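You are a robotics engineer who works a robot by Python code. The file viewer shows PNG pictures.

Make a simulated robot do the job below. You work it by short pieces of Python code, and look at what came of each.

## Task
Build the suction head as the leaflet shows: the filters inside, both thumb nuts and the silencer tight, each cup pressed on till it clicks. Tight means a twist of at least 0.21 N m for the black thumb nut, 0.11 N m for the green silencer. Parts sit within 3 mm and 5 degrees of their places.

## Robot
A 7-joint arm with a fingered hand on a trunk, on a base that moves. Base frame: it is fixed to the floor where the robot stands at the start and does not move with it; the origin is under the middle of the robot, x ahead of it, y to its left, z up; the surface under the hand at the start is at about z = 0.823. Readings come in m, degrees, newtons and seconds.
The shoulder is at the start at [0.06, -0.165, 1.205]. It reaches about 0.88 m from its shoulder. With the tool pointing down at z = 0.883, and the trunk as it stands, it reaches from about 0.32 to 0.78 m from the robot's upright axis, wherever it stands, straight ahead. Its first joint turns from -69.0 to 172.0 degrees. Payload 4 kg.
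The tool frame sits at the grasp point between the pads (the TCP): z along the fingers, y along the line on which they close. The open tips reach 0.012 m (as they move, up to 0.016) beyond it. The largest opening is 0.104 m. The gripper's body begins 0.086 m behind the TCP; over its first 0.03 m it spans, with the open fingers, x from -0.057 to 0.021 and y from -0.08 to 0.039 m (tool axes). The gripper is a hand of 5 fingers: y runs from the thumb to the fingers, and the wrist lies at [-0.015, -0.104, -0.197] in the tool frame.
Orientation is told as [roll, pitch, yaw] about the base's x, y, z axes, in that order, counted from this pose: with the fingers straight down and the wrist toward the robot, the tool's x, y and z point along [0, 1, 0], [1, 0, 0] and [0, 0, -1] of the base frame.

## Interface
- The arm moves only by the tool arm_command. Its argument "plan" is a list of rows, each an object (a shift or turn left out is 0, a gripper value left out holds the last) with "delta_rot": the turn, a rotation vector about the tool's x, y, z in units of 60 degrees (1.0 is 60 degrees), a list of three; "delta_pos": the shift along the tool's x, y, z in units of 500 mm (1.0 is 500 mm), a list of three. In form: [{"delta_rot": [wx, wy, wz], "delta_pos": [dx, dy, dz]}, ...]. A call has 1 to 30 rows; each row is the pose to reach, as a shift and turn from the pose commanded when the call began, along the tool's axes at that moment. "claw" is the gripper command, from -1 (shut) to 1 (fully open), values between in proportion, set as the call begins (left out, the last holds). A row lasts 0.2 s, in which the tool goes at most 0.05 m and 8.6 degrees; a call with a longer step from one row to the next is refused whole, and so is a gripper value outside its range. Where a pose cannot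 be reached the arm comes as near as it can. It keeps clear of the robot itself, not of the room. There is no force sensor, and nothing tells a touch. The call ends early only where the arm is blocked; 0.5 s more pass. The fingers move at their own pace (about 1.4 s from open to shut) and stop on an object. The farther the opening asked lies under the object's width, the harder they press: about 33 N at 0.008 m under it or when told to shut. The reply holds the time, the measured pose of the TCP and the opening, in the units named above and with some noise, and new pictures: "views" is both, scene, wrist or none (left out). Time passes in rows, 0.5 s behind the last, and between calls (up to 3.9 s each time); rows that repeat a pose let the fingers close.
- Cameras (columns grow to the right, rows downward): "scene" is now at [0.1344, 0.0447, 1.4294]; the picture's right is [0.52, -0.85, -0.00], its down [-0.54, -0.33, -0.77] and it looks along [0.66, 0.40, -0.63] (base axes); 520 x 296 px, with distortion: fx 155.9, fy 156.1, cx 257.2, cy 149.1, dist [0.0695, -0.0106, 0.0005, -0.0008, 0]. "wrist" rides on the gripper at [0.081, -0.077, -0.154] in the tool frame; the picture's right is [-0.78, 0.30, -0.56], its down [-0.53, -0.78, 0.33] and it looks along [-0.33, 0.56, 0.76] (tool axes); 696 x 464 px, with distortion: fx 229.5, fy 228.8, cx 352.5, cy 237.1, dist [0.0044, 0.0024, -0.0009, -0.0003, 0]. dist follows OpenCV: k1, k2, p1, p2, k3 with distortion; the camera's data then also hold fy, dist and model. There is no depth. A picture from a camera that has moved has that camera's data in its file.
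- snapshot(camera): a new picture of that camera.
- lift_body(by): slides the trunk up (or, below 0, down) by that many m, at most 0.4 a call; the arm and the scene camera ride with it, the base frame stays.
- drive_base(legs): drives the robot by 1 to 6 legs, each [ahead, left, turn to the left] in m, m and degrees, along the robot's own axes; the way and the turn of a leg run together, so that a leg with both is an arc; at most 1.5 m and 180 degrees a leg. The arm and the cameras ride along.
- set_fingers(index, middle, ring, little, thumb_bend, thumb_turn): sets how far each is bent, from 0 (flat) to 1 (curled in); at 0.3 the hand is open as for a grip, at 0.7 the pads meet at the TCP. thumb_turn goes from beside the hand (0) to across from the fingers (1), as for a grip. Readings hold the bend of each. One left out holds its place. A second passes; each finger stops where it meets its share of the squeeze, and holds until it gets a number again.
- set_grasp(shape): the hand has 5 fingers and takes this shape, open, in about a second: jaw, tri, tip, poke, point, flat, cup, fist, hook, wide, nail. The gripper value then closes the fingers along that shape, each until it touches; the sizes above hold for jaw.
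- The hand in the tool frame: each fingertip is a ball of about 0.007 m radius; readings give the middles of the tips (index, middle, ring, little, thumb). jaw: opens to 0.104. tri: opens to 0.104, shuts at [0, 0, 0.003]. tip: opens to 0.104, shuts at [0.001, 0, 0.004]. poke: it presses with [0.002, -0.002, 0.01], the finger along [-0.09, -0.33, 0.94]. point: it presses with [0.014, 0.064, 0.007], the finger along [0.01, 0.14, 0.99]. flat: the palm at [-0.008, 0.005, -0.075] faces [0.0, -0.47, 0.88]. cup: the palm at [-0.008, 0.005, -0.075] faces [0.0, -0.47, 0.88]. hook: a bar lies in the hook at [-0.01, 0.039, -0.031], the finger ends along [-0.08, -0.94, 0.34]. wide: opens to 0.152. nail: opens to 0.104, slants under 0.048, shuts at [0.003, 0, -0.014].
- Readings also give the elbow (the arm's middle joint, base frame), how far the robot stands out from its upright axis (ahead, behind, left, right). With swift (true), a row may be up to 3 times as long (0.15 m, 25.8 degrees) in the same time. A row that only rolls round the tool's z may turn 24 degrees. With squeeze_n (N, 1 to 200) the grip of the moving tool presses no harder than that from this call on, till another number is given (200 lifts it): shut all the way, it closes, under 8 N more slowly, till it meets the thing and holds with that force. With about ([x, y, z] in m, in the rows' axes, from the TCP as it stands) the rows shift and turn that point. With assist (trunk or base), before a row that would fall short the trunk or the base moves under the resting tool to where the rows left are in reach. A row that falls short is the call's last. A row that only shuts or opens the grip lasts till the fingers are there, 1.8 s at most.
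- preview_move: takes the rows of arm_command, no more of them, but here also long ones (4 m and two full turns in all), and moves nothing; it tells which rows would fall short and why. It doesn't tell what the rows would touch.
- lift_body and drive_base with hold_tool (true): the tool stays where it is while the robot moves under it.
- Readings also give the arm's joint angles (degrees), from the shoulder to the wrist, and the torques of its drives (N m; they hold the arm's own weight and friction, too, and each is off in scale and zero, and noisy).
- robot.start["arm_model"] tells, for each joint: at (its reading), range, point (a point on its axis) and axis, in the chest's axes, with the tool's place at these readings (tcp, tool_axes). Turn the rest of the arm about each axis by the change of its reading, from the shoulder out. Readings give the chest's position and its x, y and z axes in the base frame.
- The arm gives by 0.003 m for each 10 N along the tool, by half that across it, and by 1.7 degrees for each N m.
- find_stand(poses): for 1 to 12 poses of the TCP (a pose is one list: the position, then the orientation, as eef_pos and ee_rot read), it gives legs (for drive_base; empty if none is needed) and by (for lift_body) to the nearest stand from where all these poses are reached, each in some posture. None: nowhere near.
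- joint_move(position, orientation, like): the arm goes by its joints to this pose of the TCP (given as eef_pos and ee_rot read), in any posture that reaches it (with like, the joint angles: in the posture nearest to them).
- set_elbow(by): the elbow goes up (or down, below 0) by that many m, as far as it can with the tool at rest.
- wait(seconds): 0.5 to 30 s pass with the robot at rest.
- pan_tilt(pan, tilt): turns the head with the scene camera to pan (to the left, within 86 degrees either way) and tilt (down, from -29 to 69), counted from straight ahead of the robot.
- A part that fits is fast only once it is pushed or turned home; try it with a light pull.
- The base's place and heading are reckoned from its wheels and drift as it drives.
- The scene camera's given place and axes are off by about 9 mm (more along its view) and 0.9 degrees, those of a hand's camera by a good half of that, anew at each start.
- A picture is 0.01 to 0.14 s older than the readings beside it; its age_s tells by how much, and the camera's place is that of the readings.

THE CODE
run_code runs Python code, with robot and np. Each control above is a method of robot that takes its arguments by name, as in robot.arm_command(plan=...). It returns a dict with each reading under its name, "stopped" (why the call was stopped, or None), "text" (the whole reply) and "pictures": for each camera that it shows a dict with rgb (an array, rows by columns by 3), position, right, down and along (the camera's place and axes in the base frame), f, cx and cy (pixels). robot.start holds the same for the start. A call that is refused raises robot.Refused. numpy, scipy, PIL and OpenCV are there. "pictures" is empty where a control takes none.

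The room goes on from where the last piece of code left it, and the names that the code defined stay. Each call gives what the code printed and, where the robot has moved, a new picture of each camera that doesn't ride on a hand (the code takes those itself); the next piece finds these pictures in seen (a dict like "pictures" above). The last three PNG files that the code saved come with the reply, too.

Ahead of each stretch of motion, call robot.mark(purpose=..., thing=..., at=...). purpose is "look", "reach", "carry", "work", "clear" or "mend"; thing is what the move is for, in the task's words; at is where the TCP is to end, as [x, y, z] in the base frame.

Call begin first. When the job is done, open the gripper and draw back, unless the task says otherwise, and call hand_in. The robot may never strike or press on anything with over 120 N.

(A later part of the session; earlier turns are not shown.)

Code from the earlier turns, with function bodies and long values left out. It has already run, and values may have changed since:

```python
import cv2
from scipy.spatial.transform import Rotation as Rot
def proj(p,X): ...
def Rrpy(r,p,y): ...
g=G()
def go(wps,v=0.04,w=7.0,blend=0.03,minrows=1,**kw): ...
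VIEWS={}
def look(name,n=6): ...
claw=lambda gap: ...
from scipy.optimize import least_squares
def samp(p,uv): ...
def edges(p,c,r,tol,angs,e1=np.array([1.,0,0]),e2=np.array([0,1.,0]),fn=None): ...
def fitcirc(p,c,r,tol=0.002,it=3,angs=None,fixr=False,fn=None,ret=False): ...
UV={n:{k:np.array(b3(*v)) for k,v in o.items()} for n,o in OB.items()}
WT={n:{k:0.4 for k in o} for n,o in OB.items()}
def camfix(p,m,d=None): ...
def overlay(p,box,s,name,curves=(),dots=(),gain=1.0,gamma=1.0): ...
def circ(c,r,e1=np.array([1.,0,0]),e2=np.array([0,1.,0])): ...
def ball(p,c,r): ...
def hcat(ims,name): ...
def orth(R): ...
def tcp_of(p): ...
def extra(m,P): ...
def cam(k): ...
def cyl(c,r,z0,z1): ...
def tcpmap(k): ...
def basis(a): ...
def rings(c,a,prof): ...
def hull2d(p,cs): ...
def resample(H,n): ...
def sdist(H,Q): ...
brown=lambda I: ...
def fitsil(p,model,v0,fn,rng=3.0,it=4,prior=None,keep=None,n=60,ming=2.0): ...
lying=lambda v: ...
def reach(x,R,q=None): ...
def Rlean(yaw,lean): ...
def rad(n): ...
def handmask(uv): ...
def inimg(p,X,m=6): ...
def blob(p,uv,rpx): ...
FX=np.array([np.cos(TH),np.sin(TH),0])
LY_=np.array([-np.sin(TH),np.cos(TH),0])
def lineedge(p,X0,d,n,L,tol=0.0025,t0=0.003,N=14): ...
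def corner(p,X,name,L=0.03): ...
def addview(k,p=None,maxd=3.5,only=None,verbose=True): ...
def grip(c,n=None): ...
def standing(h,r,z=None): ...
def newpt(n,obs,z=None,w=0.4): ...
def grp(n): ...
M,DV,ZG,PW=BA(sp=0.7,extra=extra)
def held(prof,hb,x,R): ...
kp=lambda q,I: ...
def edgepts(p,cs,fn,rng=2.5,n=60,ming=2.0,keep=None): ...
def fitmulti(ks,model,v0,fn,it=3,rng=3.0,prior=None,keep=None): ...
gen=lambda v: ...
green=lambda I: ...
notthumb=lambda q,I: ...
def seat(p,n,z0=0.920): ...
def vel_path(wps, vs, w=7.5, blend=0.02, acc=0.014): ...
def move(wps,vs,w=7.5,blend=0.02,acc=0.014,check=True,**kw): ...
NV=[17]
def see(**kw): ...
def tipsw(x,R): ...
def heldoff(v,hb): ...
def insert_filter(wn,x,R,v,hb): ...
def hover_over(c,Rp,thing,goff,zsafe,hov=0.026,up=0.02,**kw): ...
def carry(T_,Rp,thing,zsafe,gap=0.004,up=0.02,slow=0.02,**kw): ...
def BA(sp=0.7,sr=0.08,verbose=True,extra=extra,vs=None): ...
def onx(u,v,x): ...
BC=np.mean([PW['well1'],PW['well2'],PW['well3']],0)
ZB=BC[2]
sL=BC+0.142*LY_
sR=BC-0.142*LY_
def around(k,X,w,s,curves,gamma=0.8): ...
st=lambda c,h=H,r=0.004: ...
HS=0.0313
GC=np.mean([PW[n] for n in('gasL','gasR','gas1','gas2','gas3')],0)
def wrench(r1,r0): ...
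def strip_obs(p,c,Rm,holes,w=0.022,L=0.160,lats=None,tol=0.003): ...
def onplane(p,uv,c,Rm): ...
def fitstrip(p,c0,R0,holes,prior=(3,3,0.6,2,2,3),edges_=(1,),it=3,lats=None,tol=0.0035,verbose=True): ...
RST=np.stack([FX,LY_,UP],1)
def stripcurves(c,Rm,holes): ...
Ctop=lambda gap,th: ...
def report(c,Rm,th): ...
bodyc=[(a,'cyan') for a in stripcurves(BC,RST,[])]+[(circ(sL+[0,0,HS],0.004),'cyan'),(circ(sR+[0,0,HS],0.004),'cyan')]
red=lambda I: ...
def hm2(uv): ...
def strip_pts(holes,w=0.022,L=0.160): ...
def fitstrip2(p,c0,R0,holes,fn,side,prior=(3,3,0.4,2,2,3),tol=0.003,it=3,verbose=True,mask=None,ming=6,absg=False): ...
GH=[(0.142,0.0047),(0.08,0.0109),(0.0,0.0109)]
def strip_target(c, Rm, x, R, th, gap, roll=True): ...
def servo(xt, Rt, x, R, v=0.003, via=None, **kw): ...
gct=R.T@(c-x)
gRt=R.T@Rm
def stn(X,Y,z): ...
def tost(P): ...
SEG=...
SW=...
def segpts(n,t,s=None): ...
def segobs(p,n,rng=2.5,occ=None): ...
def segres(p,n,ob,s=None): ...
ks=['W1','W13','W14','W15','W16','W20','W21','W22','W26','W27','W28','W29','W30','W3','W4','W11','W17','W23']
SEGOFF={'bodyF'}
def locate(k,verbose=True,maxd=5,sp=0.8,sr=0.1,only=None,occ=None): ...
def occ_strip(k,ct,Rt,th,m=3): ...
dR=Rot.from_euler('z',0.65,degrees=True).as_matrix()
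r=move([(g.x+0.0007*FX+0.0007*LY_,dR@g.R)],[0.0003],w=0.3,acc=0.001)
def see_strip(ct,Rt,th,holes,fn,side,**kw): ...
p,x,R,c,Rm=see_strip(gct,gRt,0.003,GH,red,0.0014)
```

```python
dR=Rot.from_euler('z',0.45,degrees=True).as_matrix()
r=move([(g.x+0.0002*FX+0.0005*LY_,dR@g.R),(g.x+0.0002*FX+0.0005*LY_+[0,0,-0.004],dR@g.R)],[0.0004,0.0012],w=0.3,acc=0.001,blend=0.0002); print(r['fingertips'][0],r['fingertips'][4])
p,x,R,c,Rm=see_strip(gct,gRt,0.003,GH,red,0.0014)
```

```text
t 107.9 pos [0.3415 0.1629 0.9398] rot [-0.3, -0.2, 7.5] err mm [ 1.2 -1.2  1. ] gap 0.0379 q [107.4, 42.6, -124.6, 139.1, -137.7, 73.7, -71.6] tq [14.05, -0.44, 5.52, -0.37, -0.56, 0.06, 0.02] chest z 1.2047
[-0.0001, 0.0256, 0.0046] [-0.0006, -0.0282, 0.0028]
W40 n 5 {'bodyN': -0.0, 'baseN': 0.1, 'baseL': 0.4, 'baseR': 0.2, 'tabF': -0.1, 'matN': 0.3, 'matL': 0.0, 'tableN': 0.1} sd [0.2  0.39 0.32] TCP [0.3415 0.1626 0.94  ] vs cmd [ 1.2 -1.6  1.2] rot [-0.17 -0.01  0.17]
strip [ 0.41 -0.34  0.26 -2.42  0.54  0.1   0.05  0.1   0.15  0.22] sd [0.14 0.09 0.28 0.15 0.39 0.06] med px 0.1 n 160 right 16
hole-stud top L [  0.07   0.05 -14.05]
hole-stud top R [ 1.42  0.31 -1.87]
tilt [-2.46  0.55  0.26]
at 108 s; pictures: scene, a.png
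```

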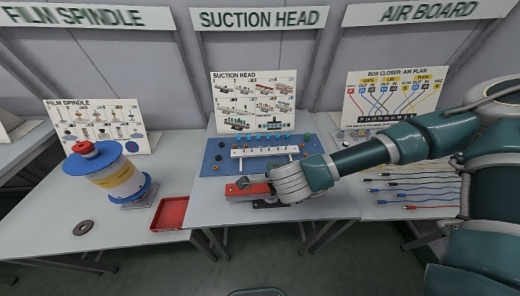

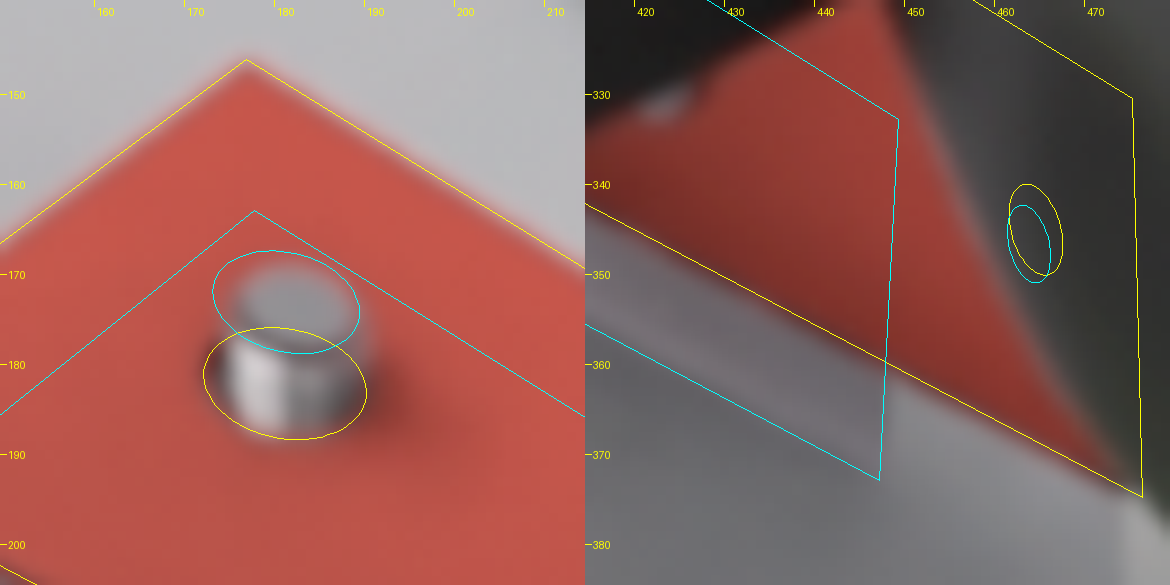

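```python
pivot=g.x+0.142*LY_
dRz=Rot.from_euler('z',-0.7,degrees=True).as_matrix(); dRx=Rot.from_rotvec(FX*np.radians(2.0)).as_matrix()
x1=g.x-0.0007*FX; x2=x1+[0,0,-0.142*np.radians(2.0)]
r=move([(x1,dRz@g.R),(x2,dRx@dRz@g.R)],[0.0004,0.0012],w=0.45,acc=0.001,blend=0.0002); print(r['fingertips'][0],r['fingertips'][4])
p,x,R,c,Rm=see_strip(gct,Rot.from_euler('y',0,degrees=True).as_matrix()@(tcpmap('W40')[1].T@Rm),0.003,GH,red,0.0014)
```

```text
t 109.8 pos [0.3395 0.1628 0.9336] rot [2.0, -0.1, 6.7] err mm [-0.1 -1.2 -0.2] gap 0.038 q [106.1, 44.2, -124.8, 139.3, -139.7, 72.4, -70.5] tq [14.35, -0.19, 5.93, -0.25, -0.59, -0.23, 0.01] chest z 1.2047
[-0.0001, 0.0256, 0.0046] [-0.0001, -0.0283, 0.003]
W41 n 6 {'bodyN': -0.0, 'baseN': 0.0, 'baseL': 0.1, 'baseR': 0.1, 'tabF': 0.0, 'matN': 0.3, 'matL': 0.1, 'tableN': 0.1} sd [0.22 0.41 0.3 ] TCP [0.3405 0.162  0.9349] vs cmd [ 0.9 -2.   1.1] rot [-0.03  0.12 -0.02]
strip [ 0.23 -0.45  0.36 -3.88 -0.69  0.54 -0.03  0.01  0.09  0.26] sd [0.15 0.1  0.31 0.17 0.39 0.07] med px 0.09 n 155 right 12
hole-stud top L [ -0.32  -0.7  -23.44]
hole-stud top R [-0.71  0.08 -2.48]
tilt [-4.23  0.47 -0.1 ]
at 110 s; pictures: scene, a.png
```

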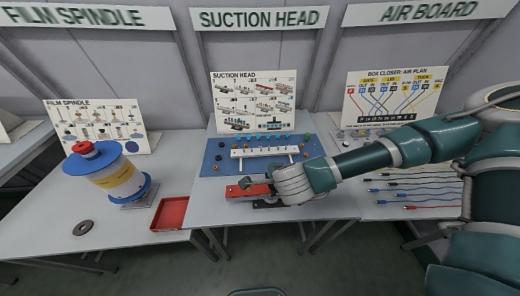

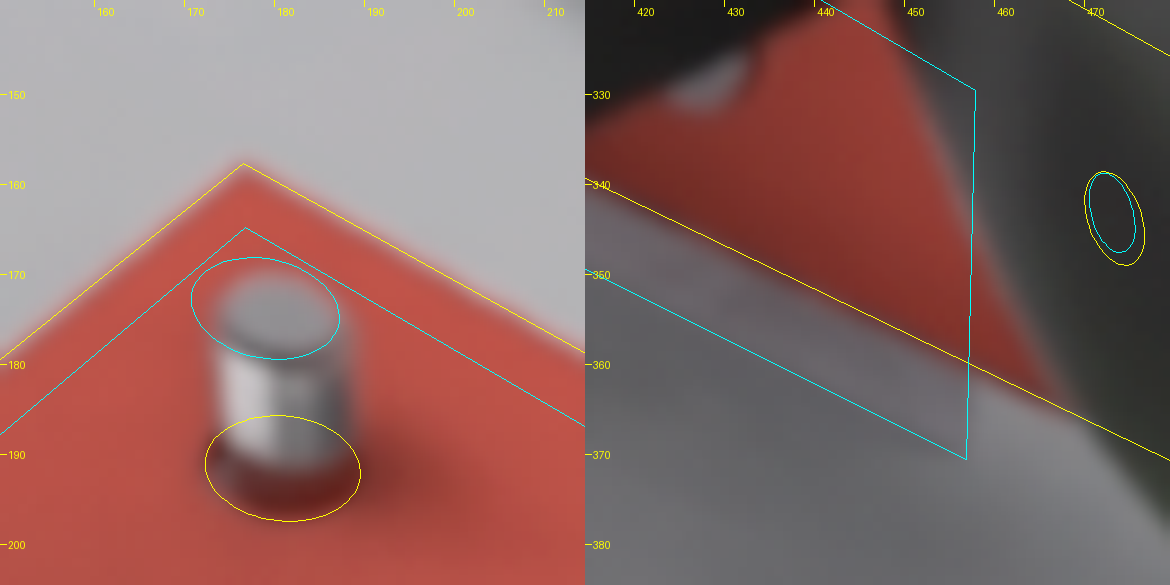

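```python
gRt2=R.T@Rm; gct2=R.T@(c-x)
piv=g.x+(c+Rm@np.array([0,-0.142,0])-x)
dRx=Rot.from_rotvec(FX*np.radians(3.4)).as_matrix()
r=move([(piv+dRx@(g.x-piv)+0.0004*FX,dRx@g.R)],[0.002],w=0.9,acc=0.001)
p,x,R,c,Rm=see_strip(gct2,gRt2,0.003,GH,red,0.0014)
robot.mark(purpose='clear',thing='gasket',at=x.round(4).tolist())
r=grip(claw(0.062))
k='W%d'%NV[0]; NV[0]+=1; look(k); g.k=k; x,R=locate(k); p=cam(k)
overlay(p,(100,100,500,420),4,'b.png',bodyc,gamma=0.8)
```

```text
t 111.4 pos [0.3409 0.1618 0.9432] rot [5.4, 0.1, 6.8] err mm [ 1.  -2.6  0.9] gap 0.0381 q [106.8, 47.5, -124.1, 140.0, -139.6, 69.3, -71.2] tq [13.89, -0.11, 6.17, 0.28, -0.7, -0.22, -0.01] chest z 1.2046
W42 n 6 {'bodyN': 0.0, 'baseN': -0.1, 'baseL': -0.0, 'baseR': 0.1, 'tabF': 0.0, 'matN': 0.3, 'matL': 0.1, 'tableN': -0.0} sd [0.23 0.43 0.34] TCP [0.3411 0.1626 0.943 ] vs cmd [ 1.2 -1.8  0.7] rot [-0.09  0.13  0.13]
strip [-0.11 -0.19  0.22 -0.12 -0.22 -0.38 -0.11  0.08  0.28  0.4 ] sd [0.14 0.09 0.3  0.16 0.42 0.06] med px 0.11 n 162 right 12
hole-stud top L [ 0.81  0.22 -7.26]
hole-stud top R [-0.78  0.28 -2.11]
tilt [-1.04  0.28 -0.32]
grip t 113.0 gap 0.0615 tips [-0.0004, 0.0376, 0.0041] [-0.0093, -0.0036, -0.0471] [0.0005, -0.0382, 0.0024] tq [13.46, -0.05, 5.83, -0.09, -0.53, 0.01, 0.13]
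W43 n 6 {'bodyN': -0.1, 'bodyL': 0.2, 'baseN': -0.0, 'baseL': 0.1, 'tabF': 0.2, 'matN': 0.4, 'matL': -0.0, 'tableN': -0.2} sd [0.27 0.35 0.42] TCP [0.3411 0.1627 0.9431] vs cmd [ 1.1 -1.7  0.8] rot [0.17 0.04 0.13]
at 113 s; pictures: scene, a.png, b.png
```

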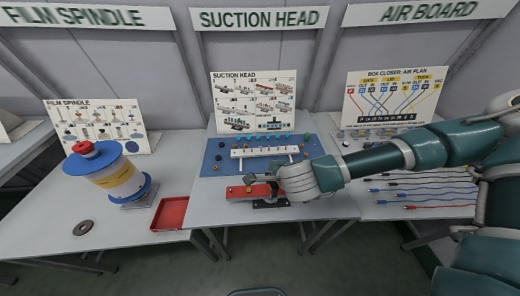

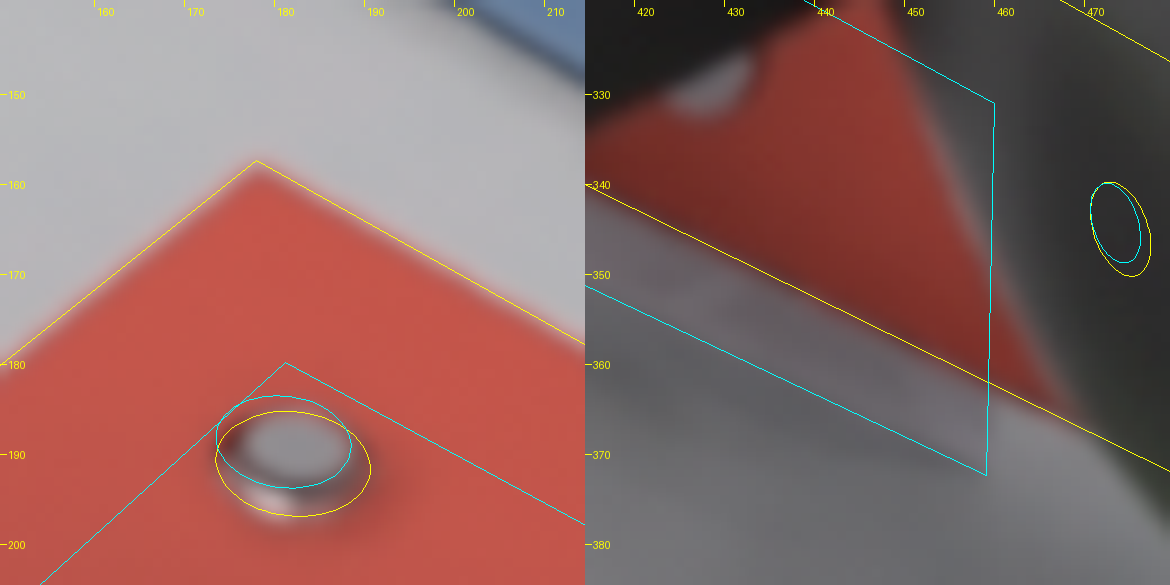

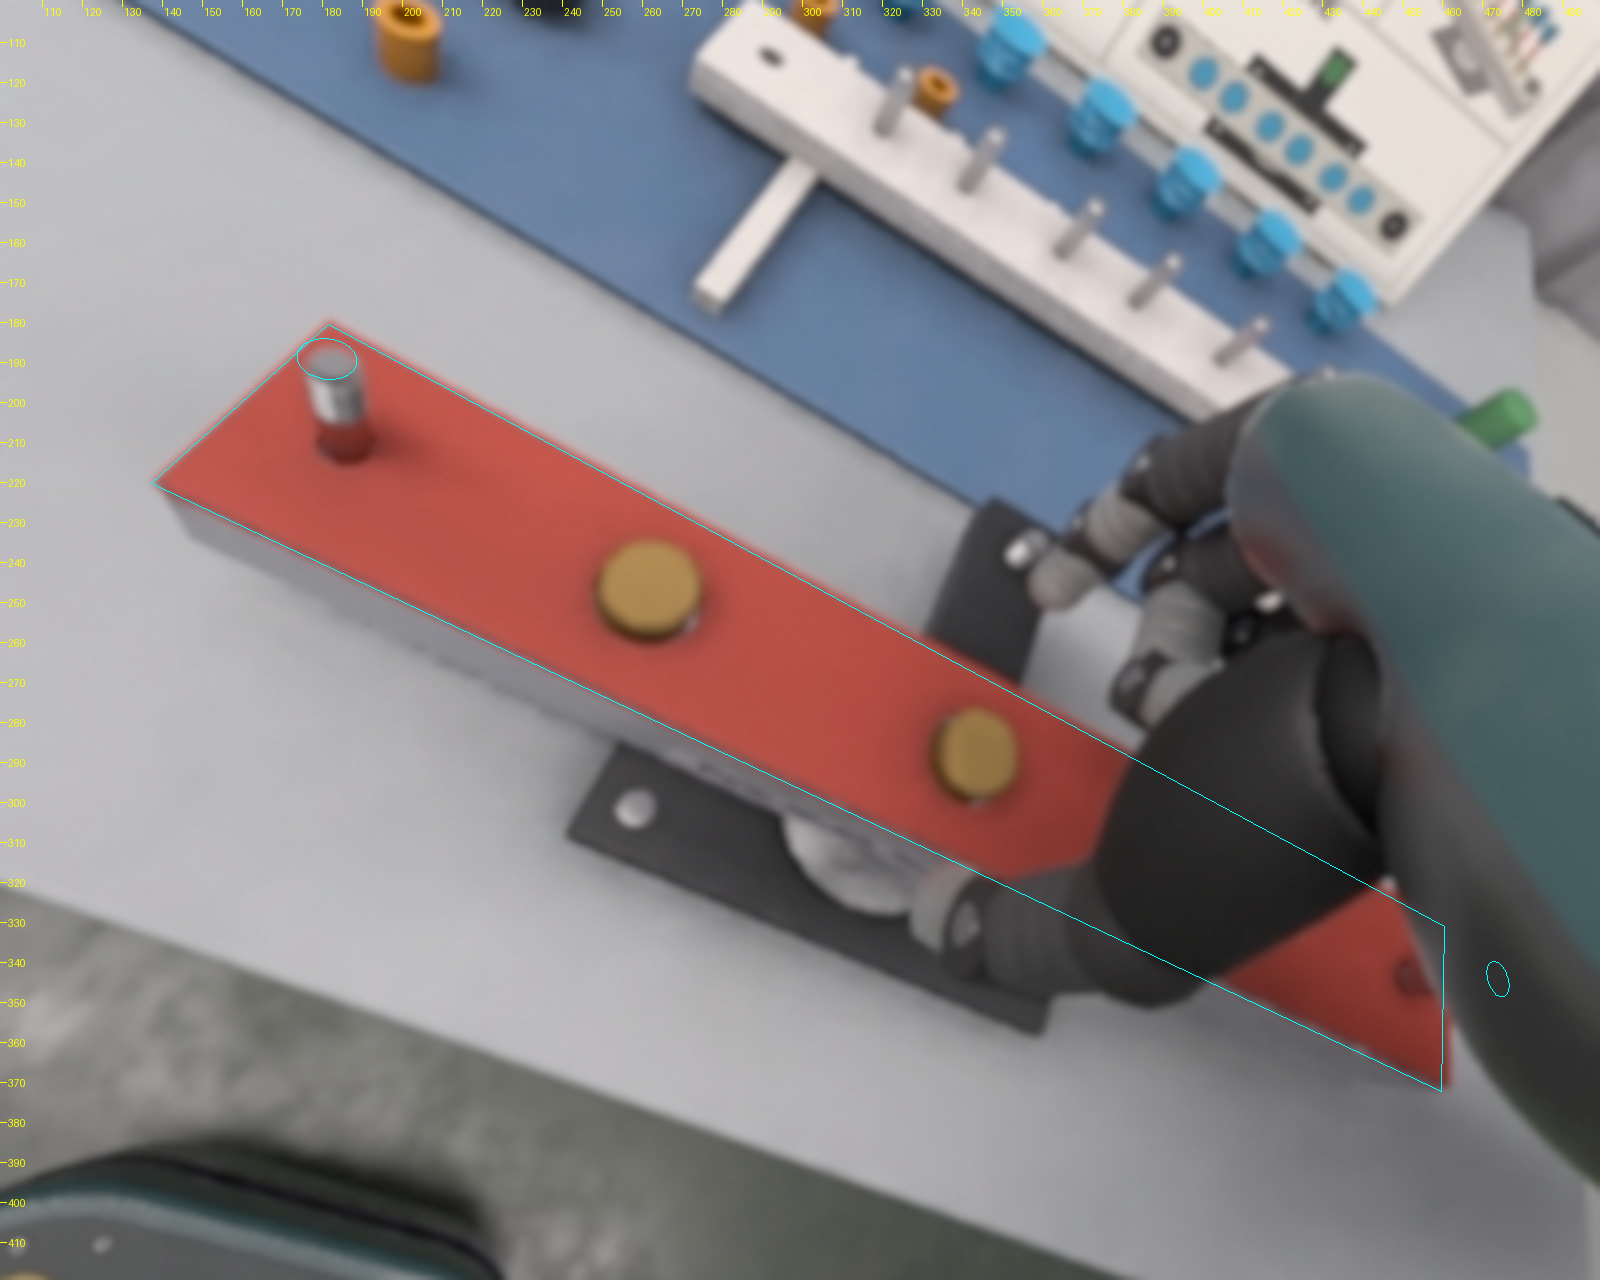

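```python
c,Rm=fitstrip2(p,BC+[0,0,0.003],RST,[(0.142,0.0047)],red,0.0014,prior=(2,2,2,2,2,1)); print(RST.T@(c-BC)*1e3,np.degrees(Rot.from_matrix(RST.T@Rm).as_rotvec()))
for xx in(-0.017,-0.019,-0.021): print('ring PIP',onx(408.5,256.5,xx))
for xx in(0.0,-0.002): print('mid PIP',onx(383,268.5,xx))
lum=lambda I:I.mean(-1)
PH=[(0.142,0.0046)]
PC0=GC+0.074*FX; PC0[2]=ZG['pl']
for k in('W31','W32','W33','W34','W43'):
    c,Rm=fitstrip2(cam(k),PC0,RST,PH,lum,0.0,prior=(5,5,0.3,0.1,0.1,3),tol=0.004,mask=lambda P,uv:P[:,1]>0.0); print(k,tost(c),np.degrees(Rot.from_matrix(RST.T@Rm).as_rotvec()))
    if k=='W33': PC,PR=c,Rm; overlay(cam(k),(170,60,430,280),5,'a.png',stripcurves(c,Rm,PH),gamma=0.9)
```

```text
strip [ 0.65  0.03 -1.18 -0.3  -0.5   0.16  0.05 -0.09] sd [0.2  0.46 0.48 0.24 0.61 0.09] med px 0.08 n 122 right 22
[ 0.6487 -0.0519  1.8169] [-0.3599 -0.4627  0.1579]
ring PIP [-0.017   0.0205 -0.0406]
ring PIP [-0.019   0.0225 -0.0383]
ring PIP [-0.021   0.0245 -0.036 ]
mid PIP [ 0.      0.0012 -0.0356]
mid PIP [-0.002   0.0032 -0.0327]
strip [ 1.02  0.57 -0.   -0.01 -0.02  1.35  0.16  0.05] sd [0.3  0.18 0.3  0.1  0.1  0.11] med px 0.06 n 103 right 0
W31 [0.2181 0.0006 0.8802] [-0.015  -0.0192  1.3511]
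strip [ 1.16  0.56 -0.01 -0.02 -0.02  1.39  0.15 -0.03] sd [0.32 0.19 0.29 0.09 0.1  0.12] med px 0.05 n 102 right 0
W32 [0.2182 0.0005 0.8802] [-0.0207 -0.0163  1.3922]
strip [ 1.1   0.49 -0.01 -0.03 -0.03  1.4   0.17 -0.04] sd [0.32 0.2  0.29 0.1  0.11 0.12] med px 0.05 n 102 right 0
W33 [0.2181 0.0005 0.8802] [-0.0333 -0.0226  1.4033]
strip [ 1.54  0.57 -0.   -0.01 -0.01  1.49  0.28  0.13] sd [0.45 0.18 0.3  0.1  0.1  0.18] med px 0.04 n 100 right 0
W34 [0.2186 0.0005 0.8802] [-0.015  -0.0081  1.4879]
strip [ 0.97  0.27 -0.01 -0.01 -0.01  1.37  0.28  0.35] sd [0.46 0.21 0.3  0.1  0.1  0.19] med px 0.08 n 101 right 0
W43 [0.218  0.0003 0.8802] [-0.0107 -0.0116  1.3667]
at 113 s; pictures: a.png
```

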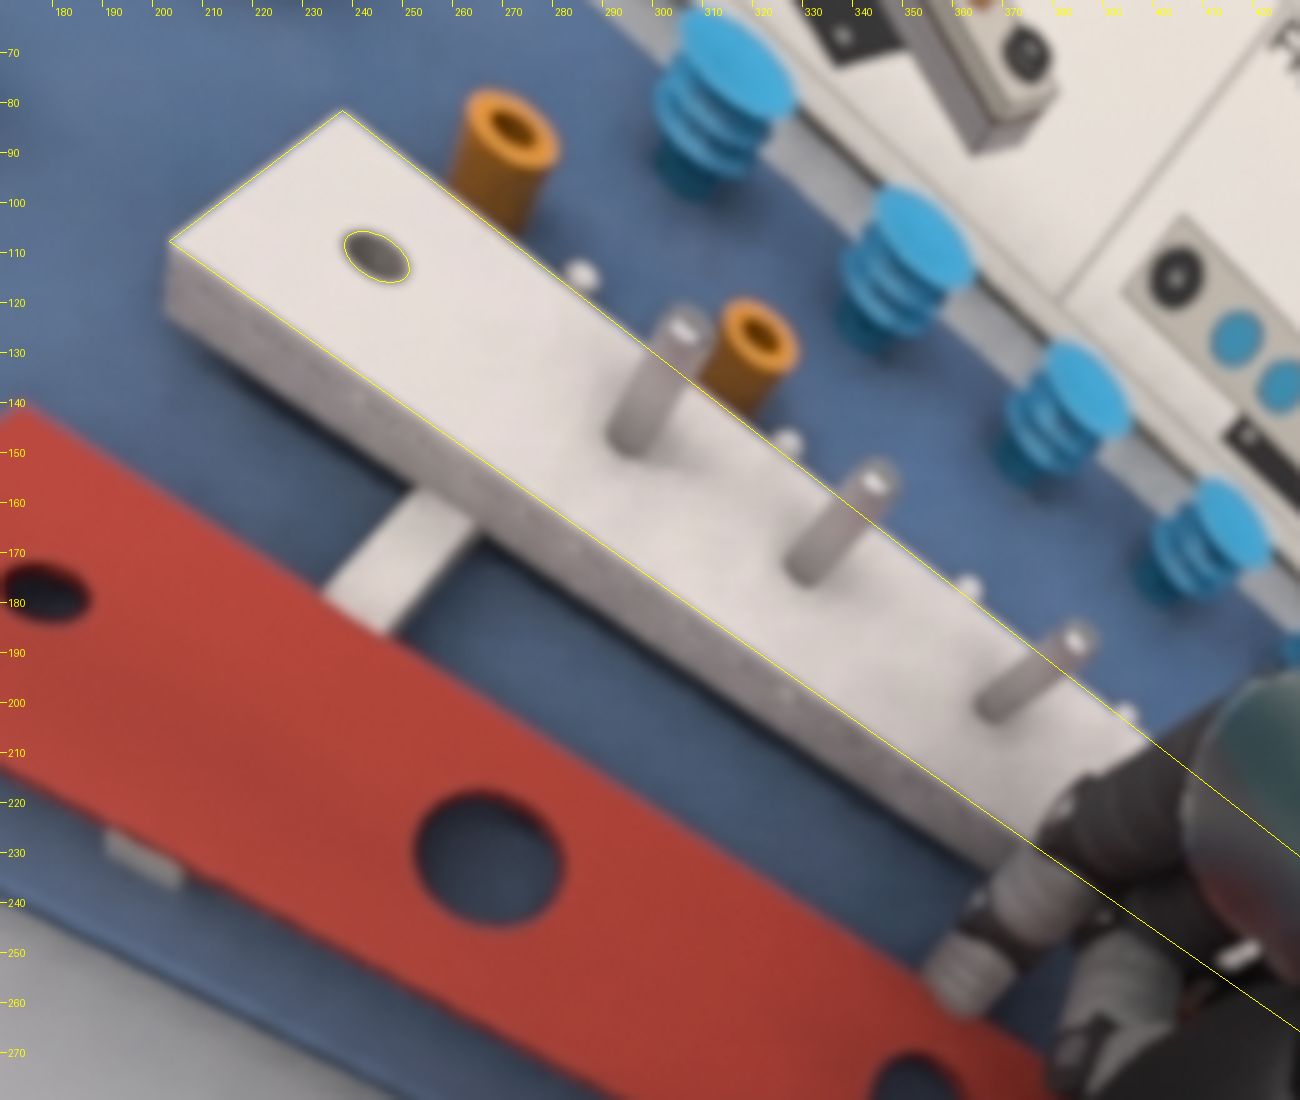

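```python
x,R=tcpmap(g.k); g.x=x.copy(); Rq=Rrpy(0,0,7.16+1.4)
Tg=np.r_[PC[:2],ZG['pl']-0.0042+0.0033]
robot.mark(purpose='reach',thing='plate',at=Tg.round(4).tolist())
r=move([(g.x+[0.002,0,0.03],g.R),(np.r_[(Tg-0.03*FX)[:2],0.965],Rq),(np.r_[Tg[:2],0.937],Rq)],[0.02,0.04,0.02],blend=[0.02,0.025])
r=robot.set_grasp(shape='tri'); g.r=r
r=move([(np.r_[Tg[:2],0.900],Rq)],[0.008],acc=0.006,claw=claw(0.062)); print(r['fingertips'],r['finger_gap'])
SEGOFF|={'bodyN','bodyL','bodyR'}
p,x,R=see()
c,Rm=fitstrip2(p,PC,PR,PH,lum,0.0,prior=(2,2,0.3,0.1,0.1,2),tol=0.003); print(tost(c),np.degrees(Rot.from_matrix(RST.T@Rm).as_rotvec()))
tp=np.array(tipsw(x,R)); print([(Rm.T@(t-c)*1e3).round(1) for t in tp[[0,1,4]]])
overlay(p,(150,100,490,400),4,'a.png',[(ball(p,t-[0,0,x[2]-Tg[2]],0.007),'red') for t in tp[[0,1,4]]]+stripcurves(c,Rm,PH),gamma=0.8)
```

```text
t 115.7 pos [0.555  0.1904 0.9372] rot [-0.1, 0.0, 8.8] err mm [-1.5  1.8  0.2] gap 0.0615 q [103.9, 32.0, -121.8, 95.1, -120.3, 50.4, -101.1] tq [19.45, 0.7, 6.48, -2.41, -0.43, -0.21, 0.09] chest z 1.2073
t 118.5 pos [0.555  0.1906 0.8994] rot [-0.2, -0.1, 8.7] err mm [-1.5  2.  -0.6] gap 0.0615 q [100.7, 30.8, -123.9, 93.4, -124.5, 47.7, -97.7] tq [19.44, 0.4, 6.88, -2.21, -0.42, -0.27, 0.07] chest z 1.2047
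[[0.0094, 0.0385, 0.0044], [-0.0079, 0.0378, 0.0043], [-0.0246, -0.0068, -0.0545], [-0.0362, -0.0086, -0.0624], [-0.0005, -0.0381, 0.0034]] 0.0615
W44 n 9 {'matN': -0.3, 'matL': 0.1, 'matR': -0.3} sd [0.36 0.23 0.22] TCP [0.556  0.1895 0.8991] vs cmd [-0.5  1.  -0.9] rot [ 0.04 -0.08  0.03]
strip [-0.06  0.13 -0.4   0.   -0.02 -0.1   0.12 -0.1 ] sd [0.11 0.17 0.24 0.08 0.11 0.04] med px 0.06 n 137 right 28
[0.2181 0.0006 0.8798] [-0.0345 -0.0471  1.304 ]
[array([38.2, 10.4, 14.9]), array([37.6, -6.9, 15. ]), array([-38.4,   0.3,  15.9])]
at 118 s; pictures: scene, a.png
```

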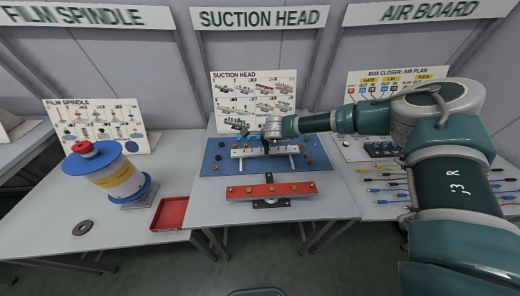

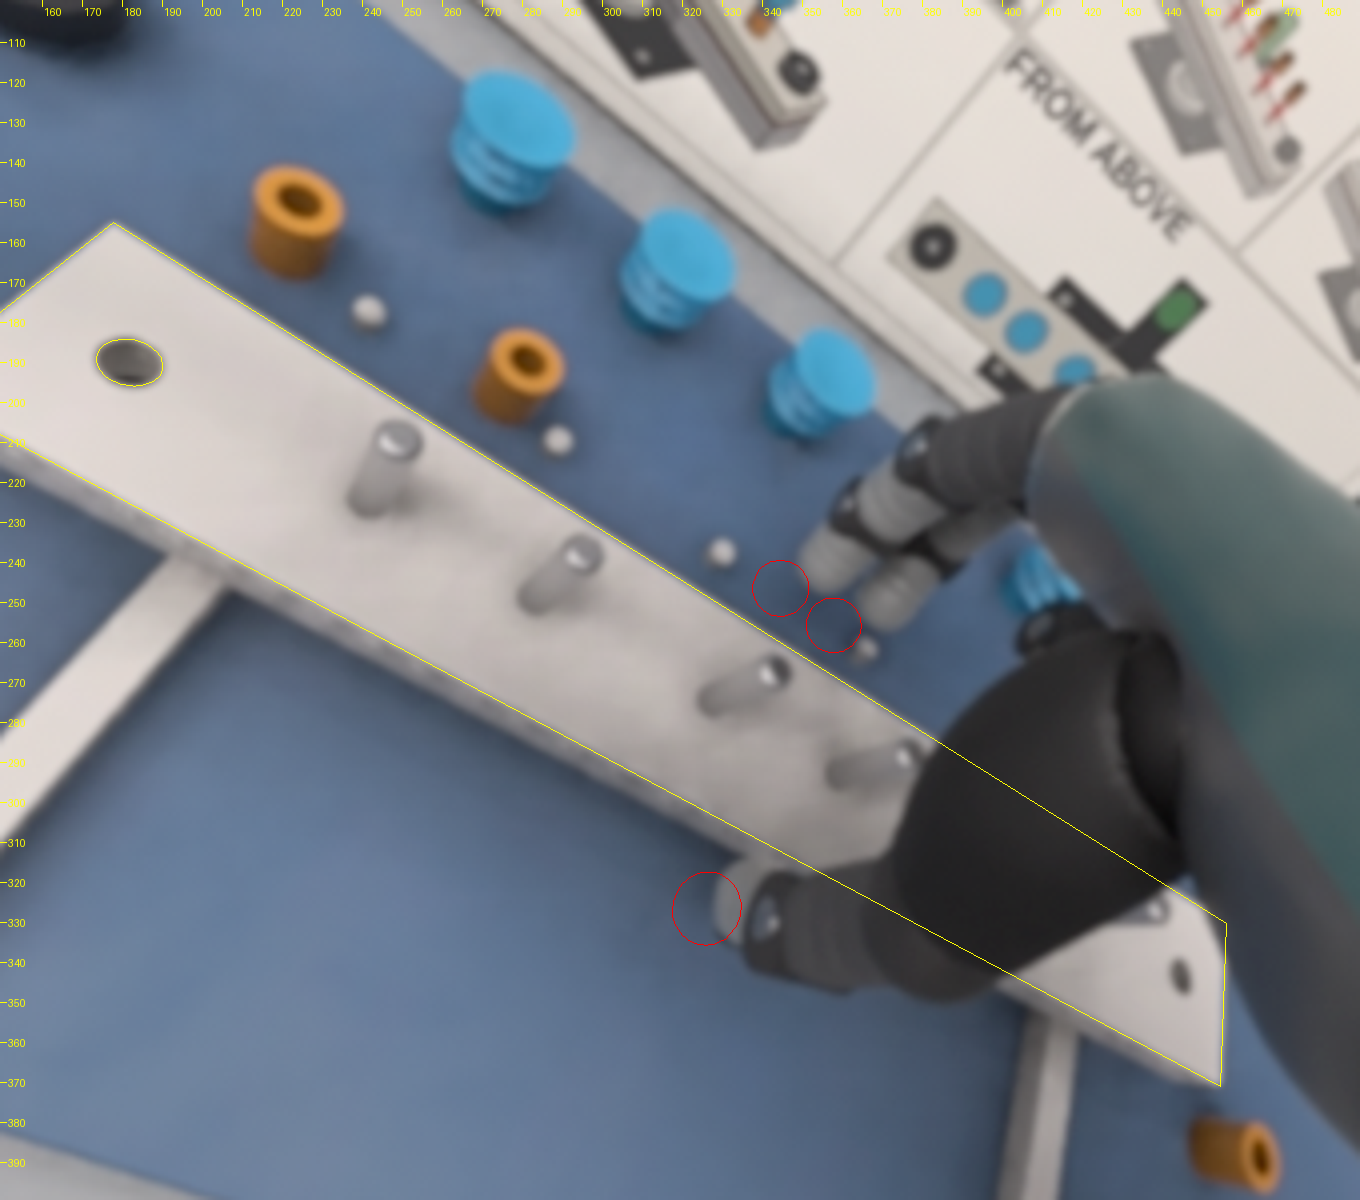

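```python
PC,PR=c,Rm; g.x=x.copy(); Rq=Rlean(7.16+1.3,5)
Tg=np.r_[PC[:2],ZG['pl']-0.0048]-Rq@np.array([0.0,0,0.0035])
r=move([(Tg,Rq)],[0.005],w=1.5,acc=0.003)
p,x,R=see()
tp=np.array(tipsw(x,R)); print([(Rm.T@(t-c)*1e3).round(1) for t in tp[[0,1,4]]])
assert abs(x[2]-g.x[2])<0.002
tq0=r['joint torques']
r=grip(-1,30)
p,x,R=see()
PH=[(0.142,0.0046),(-0.142,0.0046)]
def hm2(uv):
    u,v=uv[...,0],uv[...,1]
    poly=np.array([(342,250),(352,232),(376,203),(420,190),(696,190),(696,464),(500,420),(470,369),(457,346),(444,321),(403,342),(385,348),(360,340),(335,333),(330,303),(350,299),(370,300),(376,280),(374,272),(360,272)],np.float32)
    return np.array([cv2.pointPolygonTest(poly,(float(a),float(b)),False)>=0 for a,b in zip(u.ravel(),v.ravel())]).reshape(u.shape)
c,Rm=fitstrip2(p,PC,PR,PH,lum,0.0,prior=(3,2,0.5,0.5,0.5,2),tol=0.003); print(tost(c),np.degrees(Rot.from_matrix(RST.T@Rm).as_rotvec()))
pct=R.T@(c-x); pRt=R.T@Rm
overlay(p,(110,100,490,400),4,'a.png',stripcurves(c,Rm,PH),gamma=0.8)
```

```text
t 120.2 pos [0.5568 0.1892 0.8813] rot [-5.1, -0.2, 8.6] err mm [0.4 0.2 2.4] gap 0.0621 q [99.1, 27.5, -125.3, 91.5, -126.8, 50.9, -96.7] tq [19.85, 0.01, 6.62, -2.68, -0.44, -0.25, 0.14] chest z 1.2047
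W45 n 6 {'matN': -0.1, 'matR': -0.3} sd [0.37 0.26 0.24] TCP [0.5568 0.1888 0.8804] vs cmd [ 0.4 -0.2  1.6] rot [ 0.12 -0.04  0.12]
[array([38.9,  9.1, -4.5]), array([38.2, -8.1, -3. ]), array([-39.1,  -0.2,  -2.1])]
grip t 121.9 gap 0.0339 tips [0.0087, 0.0252, 0.0041] [-0.0099, 0.0252, 0.0034] [0.0008, -0.027, 0.0025] tq [20.61, 0.08, 6.67, -2.56, -0.46, 0.05, 0.09]
W46 n 7 {'matN': -0.1, 'matR': -0.3} sd [0.35 0.26 0.24] TCP [0.5567 0.189  0.8796] vs cmd [0.3 0.  0.8] rot [ 0.14 -0.03  0.18]
strip [-0.29  0.03 -0.22 -0.06 -0.01  0.04  0.22 -0.23  0.13] sd [0.1  0.19 0.2  0.1  0.27 0.06] med px 0.06 n 152 right 51
[0.2178 0.0007 0.8795] [-0.0923 -0.0504  1.3409]
at 122 s; pictures: scene, a.png
```

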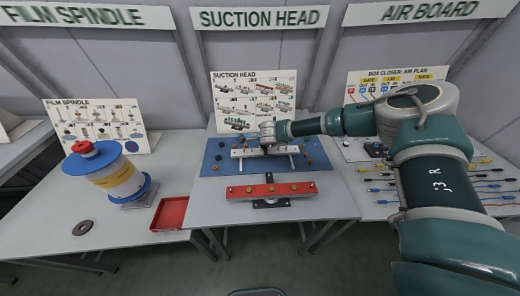

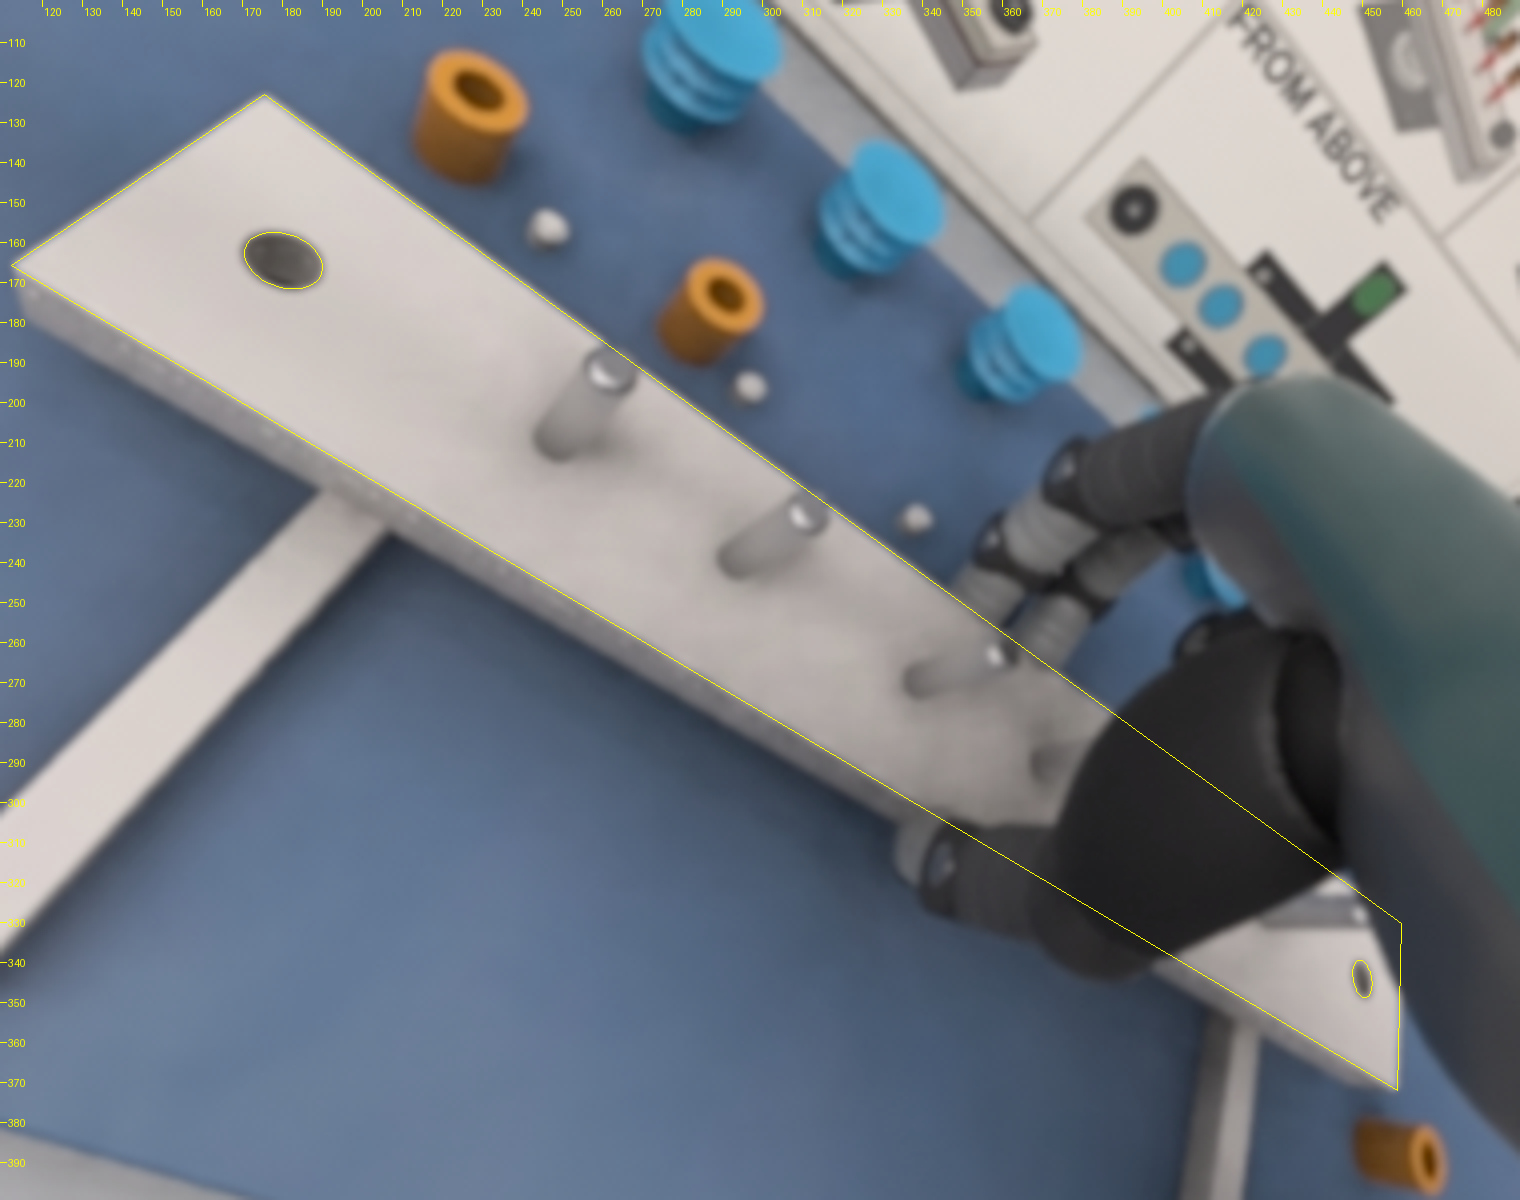

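```python
Rt=RST@pRt.T; T_=BC+[0,0,HS+0.014]-Rt@pct
robot.mark(purpose='carry',thing='plate',at=(T_-[0,0,0.028]).round(4).tolist())
g.x=x.copy()
r=move([(g.x+[0,0,0.02],g.R)],[0.006],acc=0.003); print(wrench(r,dict(r,**{'joint torques':tq0})),r['fingertips'])
p,x,R=see()
c,Rm=fitstrip2(p,x+R@pct,R@pRt,PH,lum,0.0,prior=(2,2,1,2,2,2),tol=0.003); print(tost(c),np.degrees(Rot.from_matrix(RST.T@Rm).as_rotvec()))
pct=R.T@(c-x); pRt=R.T@Rm
overlay(p,(110,100,490,400),3,'a.png',stripcurves(c,Rm,PH),gamma=0.8)
```

```text
t 123.5 pos [0.5571 0.1892 0.8997] rot [-5.1, -0.2, 8.7] err mm [0.4 0.2 0.1] gap 0.0335 q [101.3, 28.1, -124.6, 92.8, -124.7, 52.0, -98.2] tq [21.68, 0.65, 7.91, -2.7, -0.53, -0.07, 0.03] chest z 1.2047
[ 1.82  1.34 -4.62 -0.25 -0.11 -0.11] [[0.0086, 0.0255, 0.004], [-0.009, 0.0254, 0.004], [-0.0246, -0.0039, -0.0657], [-0.0365, -0.0058, -0.0711], [0.0008, -0.027, 0.0025]]
W47 n 4 {'matN': -0.1, 'matR': -0.1} sd [0.33 0.29 0.23] TCP [0.5567 0.1891 0.8989] vs cmd [-0.   0.1 -0.7] rot [ 0.18 -0.09  0.14]
strip [ 0.09 -0.32 -0.29  0.14 -0.22 -0.25  0.16 -0.18  0.21] sd [0.11 0.2  0.21 0.1  0.32 0.06] med px 0.07 n 150 right 51
[0.2178 0.0005 0.8985] [ 0.0461 -0.346   1.0447]
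at 123 s; pictures: scene, a.png
```

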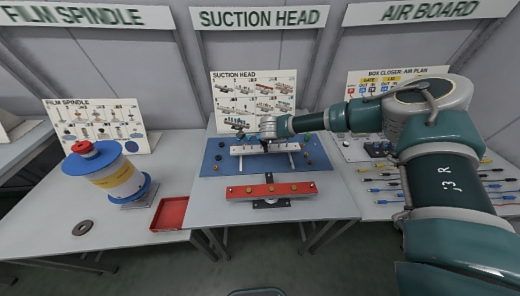

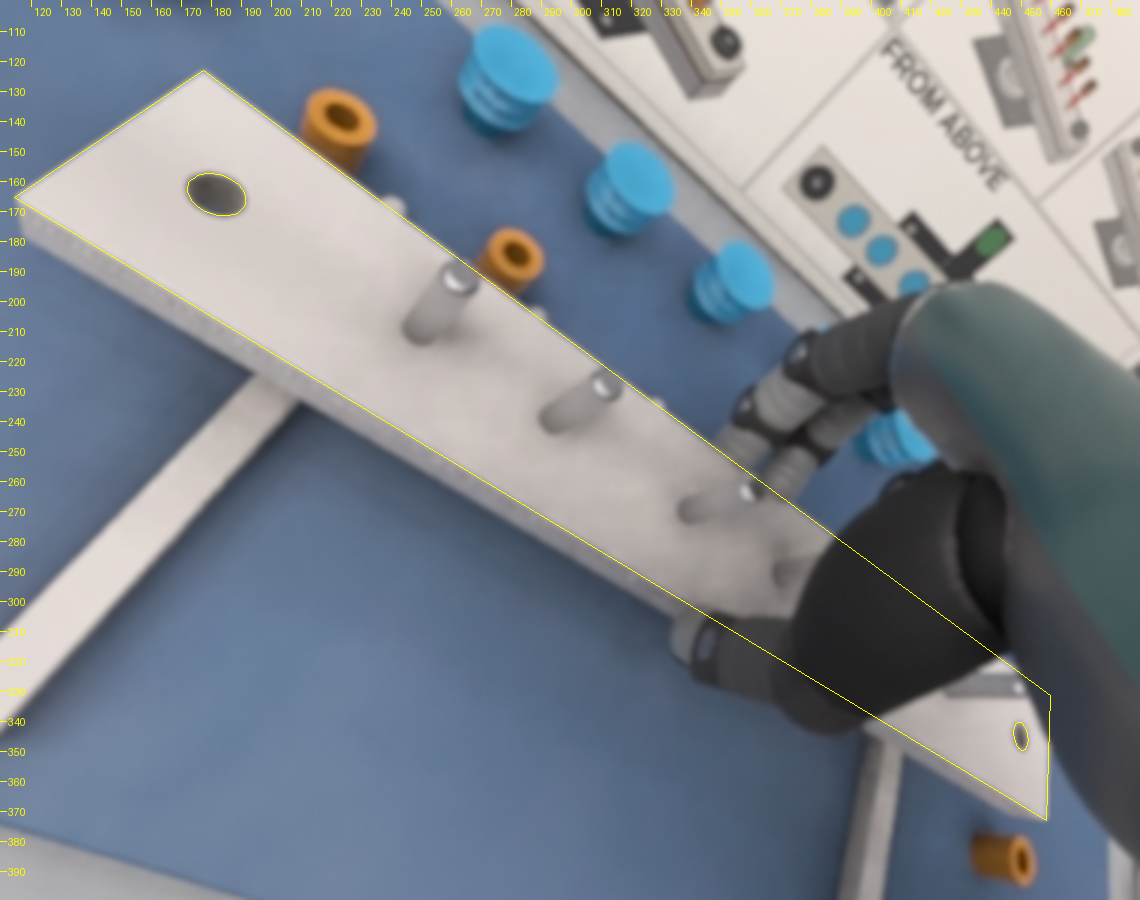

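```python
SEG['bodyNb']=['Y',-0.022,0.890,0.075,0.155]; SW['bodyNb']=0.7
for n in ['bodyNb']:
    obs=[(k,segobs(cam(k),n)) for k in ['W13','W14','W15','W16','W34','W35','W38','W42','W43']]; obs=[(k,o) for k,o in obs if o is not None]; s0=list(SEG[n])
    f=lambda v:np.concatenate([segres(cam(k),n,o,[s0[0],s0[1]+v[0]*1e-3,s0[2]+v[1]*1e-3,0,0])/np.sqrt(len(o[0]))/0.2 for k,o in obs]+[v/np.array([0.3,3])])
    s=least_squares(f,[0,0],loss='soft_l1'); SEG[n][1]+=s.x[0]*1e-3; SEG[n][2]+=s.x[1]*1e-3
    print(n,s.x.round(2),{k:round(float(np.mean(segres(cam(k),n,o))),2) for k,o in obs})
SH=-0.00035*LY_
def strip_target(c,Rm,x,R,th,gap,roll=True):
    ct=R.T@(c-x); rv=Rot.from_matrix(RST.T@Rm).as_rotvec()
    dR=RST@Rot.from_rotvec([-rv[0]*roll,0,-rv[2]]).as_matrix()@RST.T; Rn=dR@R
    return BC+SH+[0,0,HS+gap+th]-Rn@ct,Rn
def report(c,Rm,th):
    for s_,S_ in((1,sL),(-1,sR)):
        d=c+Rm@np.array([0,s_*0.142,-th])-(S_+SH+[0,0,HS]); print('hole-stud top', 'L' if s_>0 else 'R',(RST.T@d*1e3).round(2))
    print('tilt',np.degrees(Rot.from_matrix(RST.T@Rm).as_rotvec()).round(2))
g.x=x.copy(); T_,Rt=strip_target(c,Rm,x,R,0.014,0); Rt=Rt@R.T@g.R
r=move([(np.r_[g.x[:2],1.0],g.R),(np.r_[T_[:2],1.005],Rt),(T_+[0,0,0.02],Rt),(T_+[0,0,0.0055],Rt)],[0.02,0.035,0.012,0.005],blend=[0.04,0.015,0.001],acc=0.009)
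def see_strip(ct,Rt,th,holes,fn,side,**kw):
    k='W%d'%NV[0]; NV[0]+=1; look(k); g.k=k; x,R=locate(k,occ=occ_strip(k,ct,Rt,th)); p=cam(k)
    c,Rm=fitstrip2(p,x+R@ct,R@Rt,holes,fn,side,prior=(1,1,0.5,1,1,1),tol=0.003,**kw); report(c,Rm,th)
    overlay(p,(100,100,490,400),4,'a.png',stripcurves(c,Rm,holes)+bodyc,gamma=0.9)
    return p,x,R,c,Rm
p,x,R,c,Rm=see_strip(pct,pRt,0.014,PH,lum,0.0)
```

```text
bodyNb [-0.06 -0.49] {'W13': -0.09, 'W14': 0.46, 'W38': -0.2}
t 127.7 pos [0.3407 0.1606 0.9638] rot [-5.1, 0.0, 7.7] err mm [ 0.1 -0.6  0.4] gap 0.0327 q [114.1, 38.5, -125.1, 139.6, -130.0, 76.2, -72.5] tq [15.39, -0.53, 6.03, -1.35, -0.76, 0.42, 0.15] chest z 1.2045
W48 n 9 {'baseN': 0.1, 'baseL': 0.6, 'baseR': 0.1, 'tabF': -0.1, 'matN': 0.3, 'matL': -0.1, 'tableN': 0.2, 'bodyNb': -0.1} sd [0.27 0.47 0.36] TCP [0.3407 0.1599 0.9656] vs cmd [ 0.1 -1.3  2.2] rot [-0.13 -0.08  0.24]
strip [ 0.07 -0.38 -0.45 -0.38  0.3   1.36  0.08 -0.12  0.18] sd [0.11 0.2  0.22 0.12 0.34 0.06] med px 0.09 n 146 right 48
hole-stud top L [-3.69 -1.94  5.64]
hole-stud top R [ 3.59 -1.83  8.86]
tilt [-0.65  0.04  1.47]
at 128 s; pictures: scene, a.png
```

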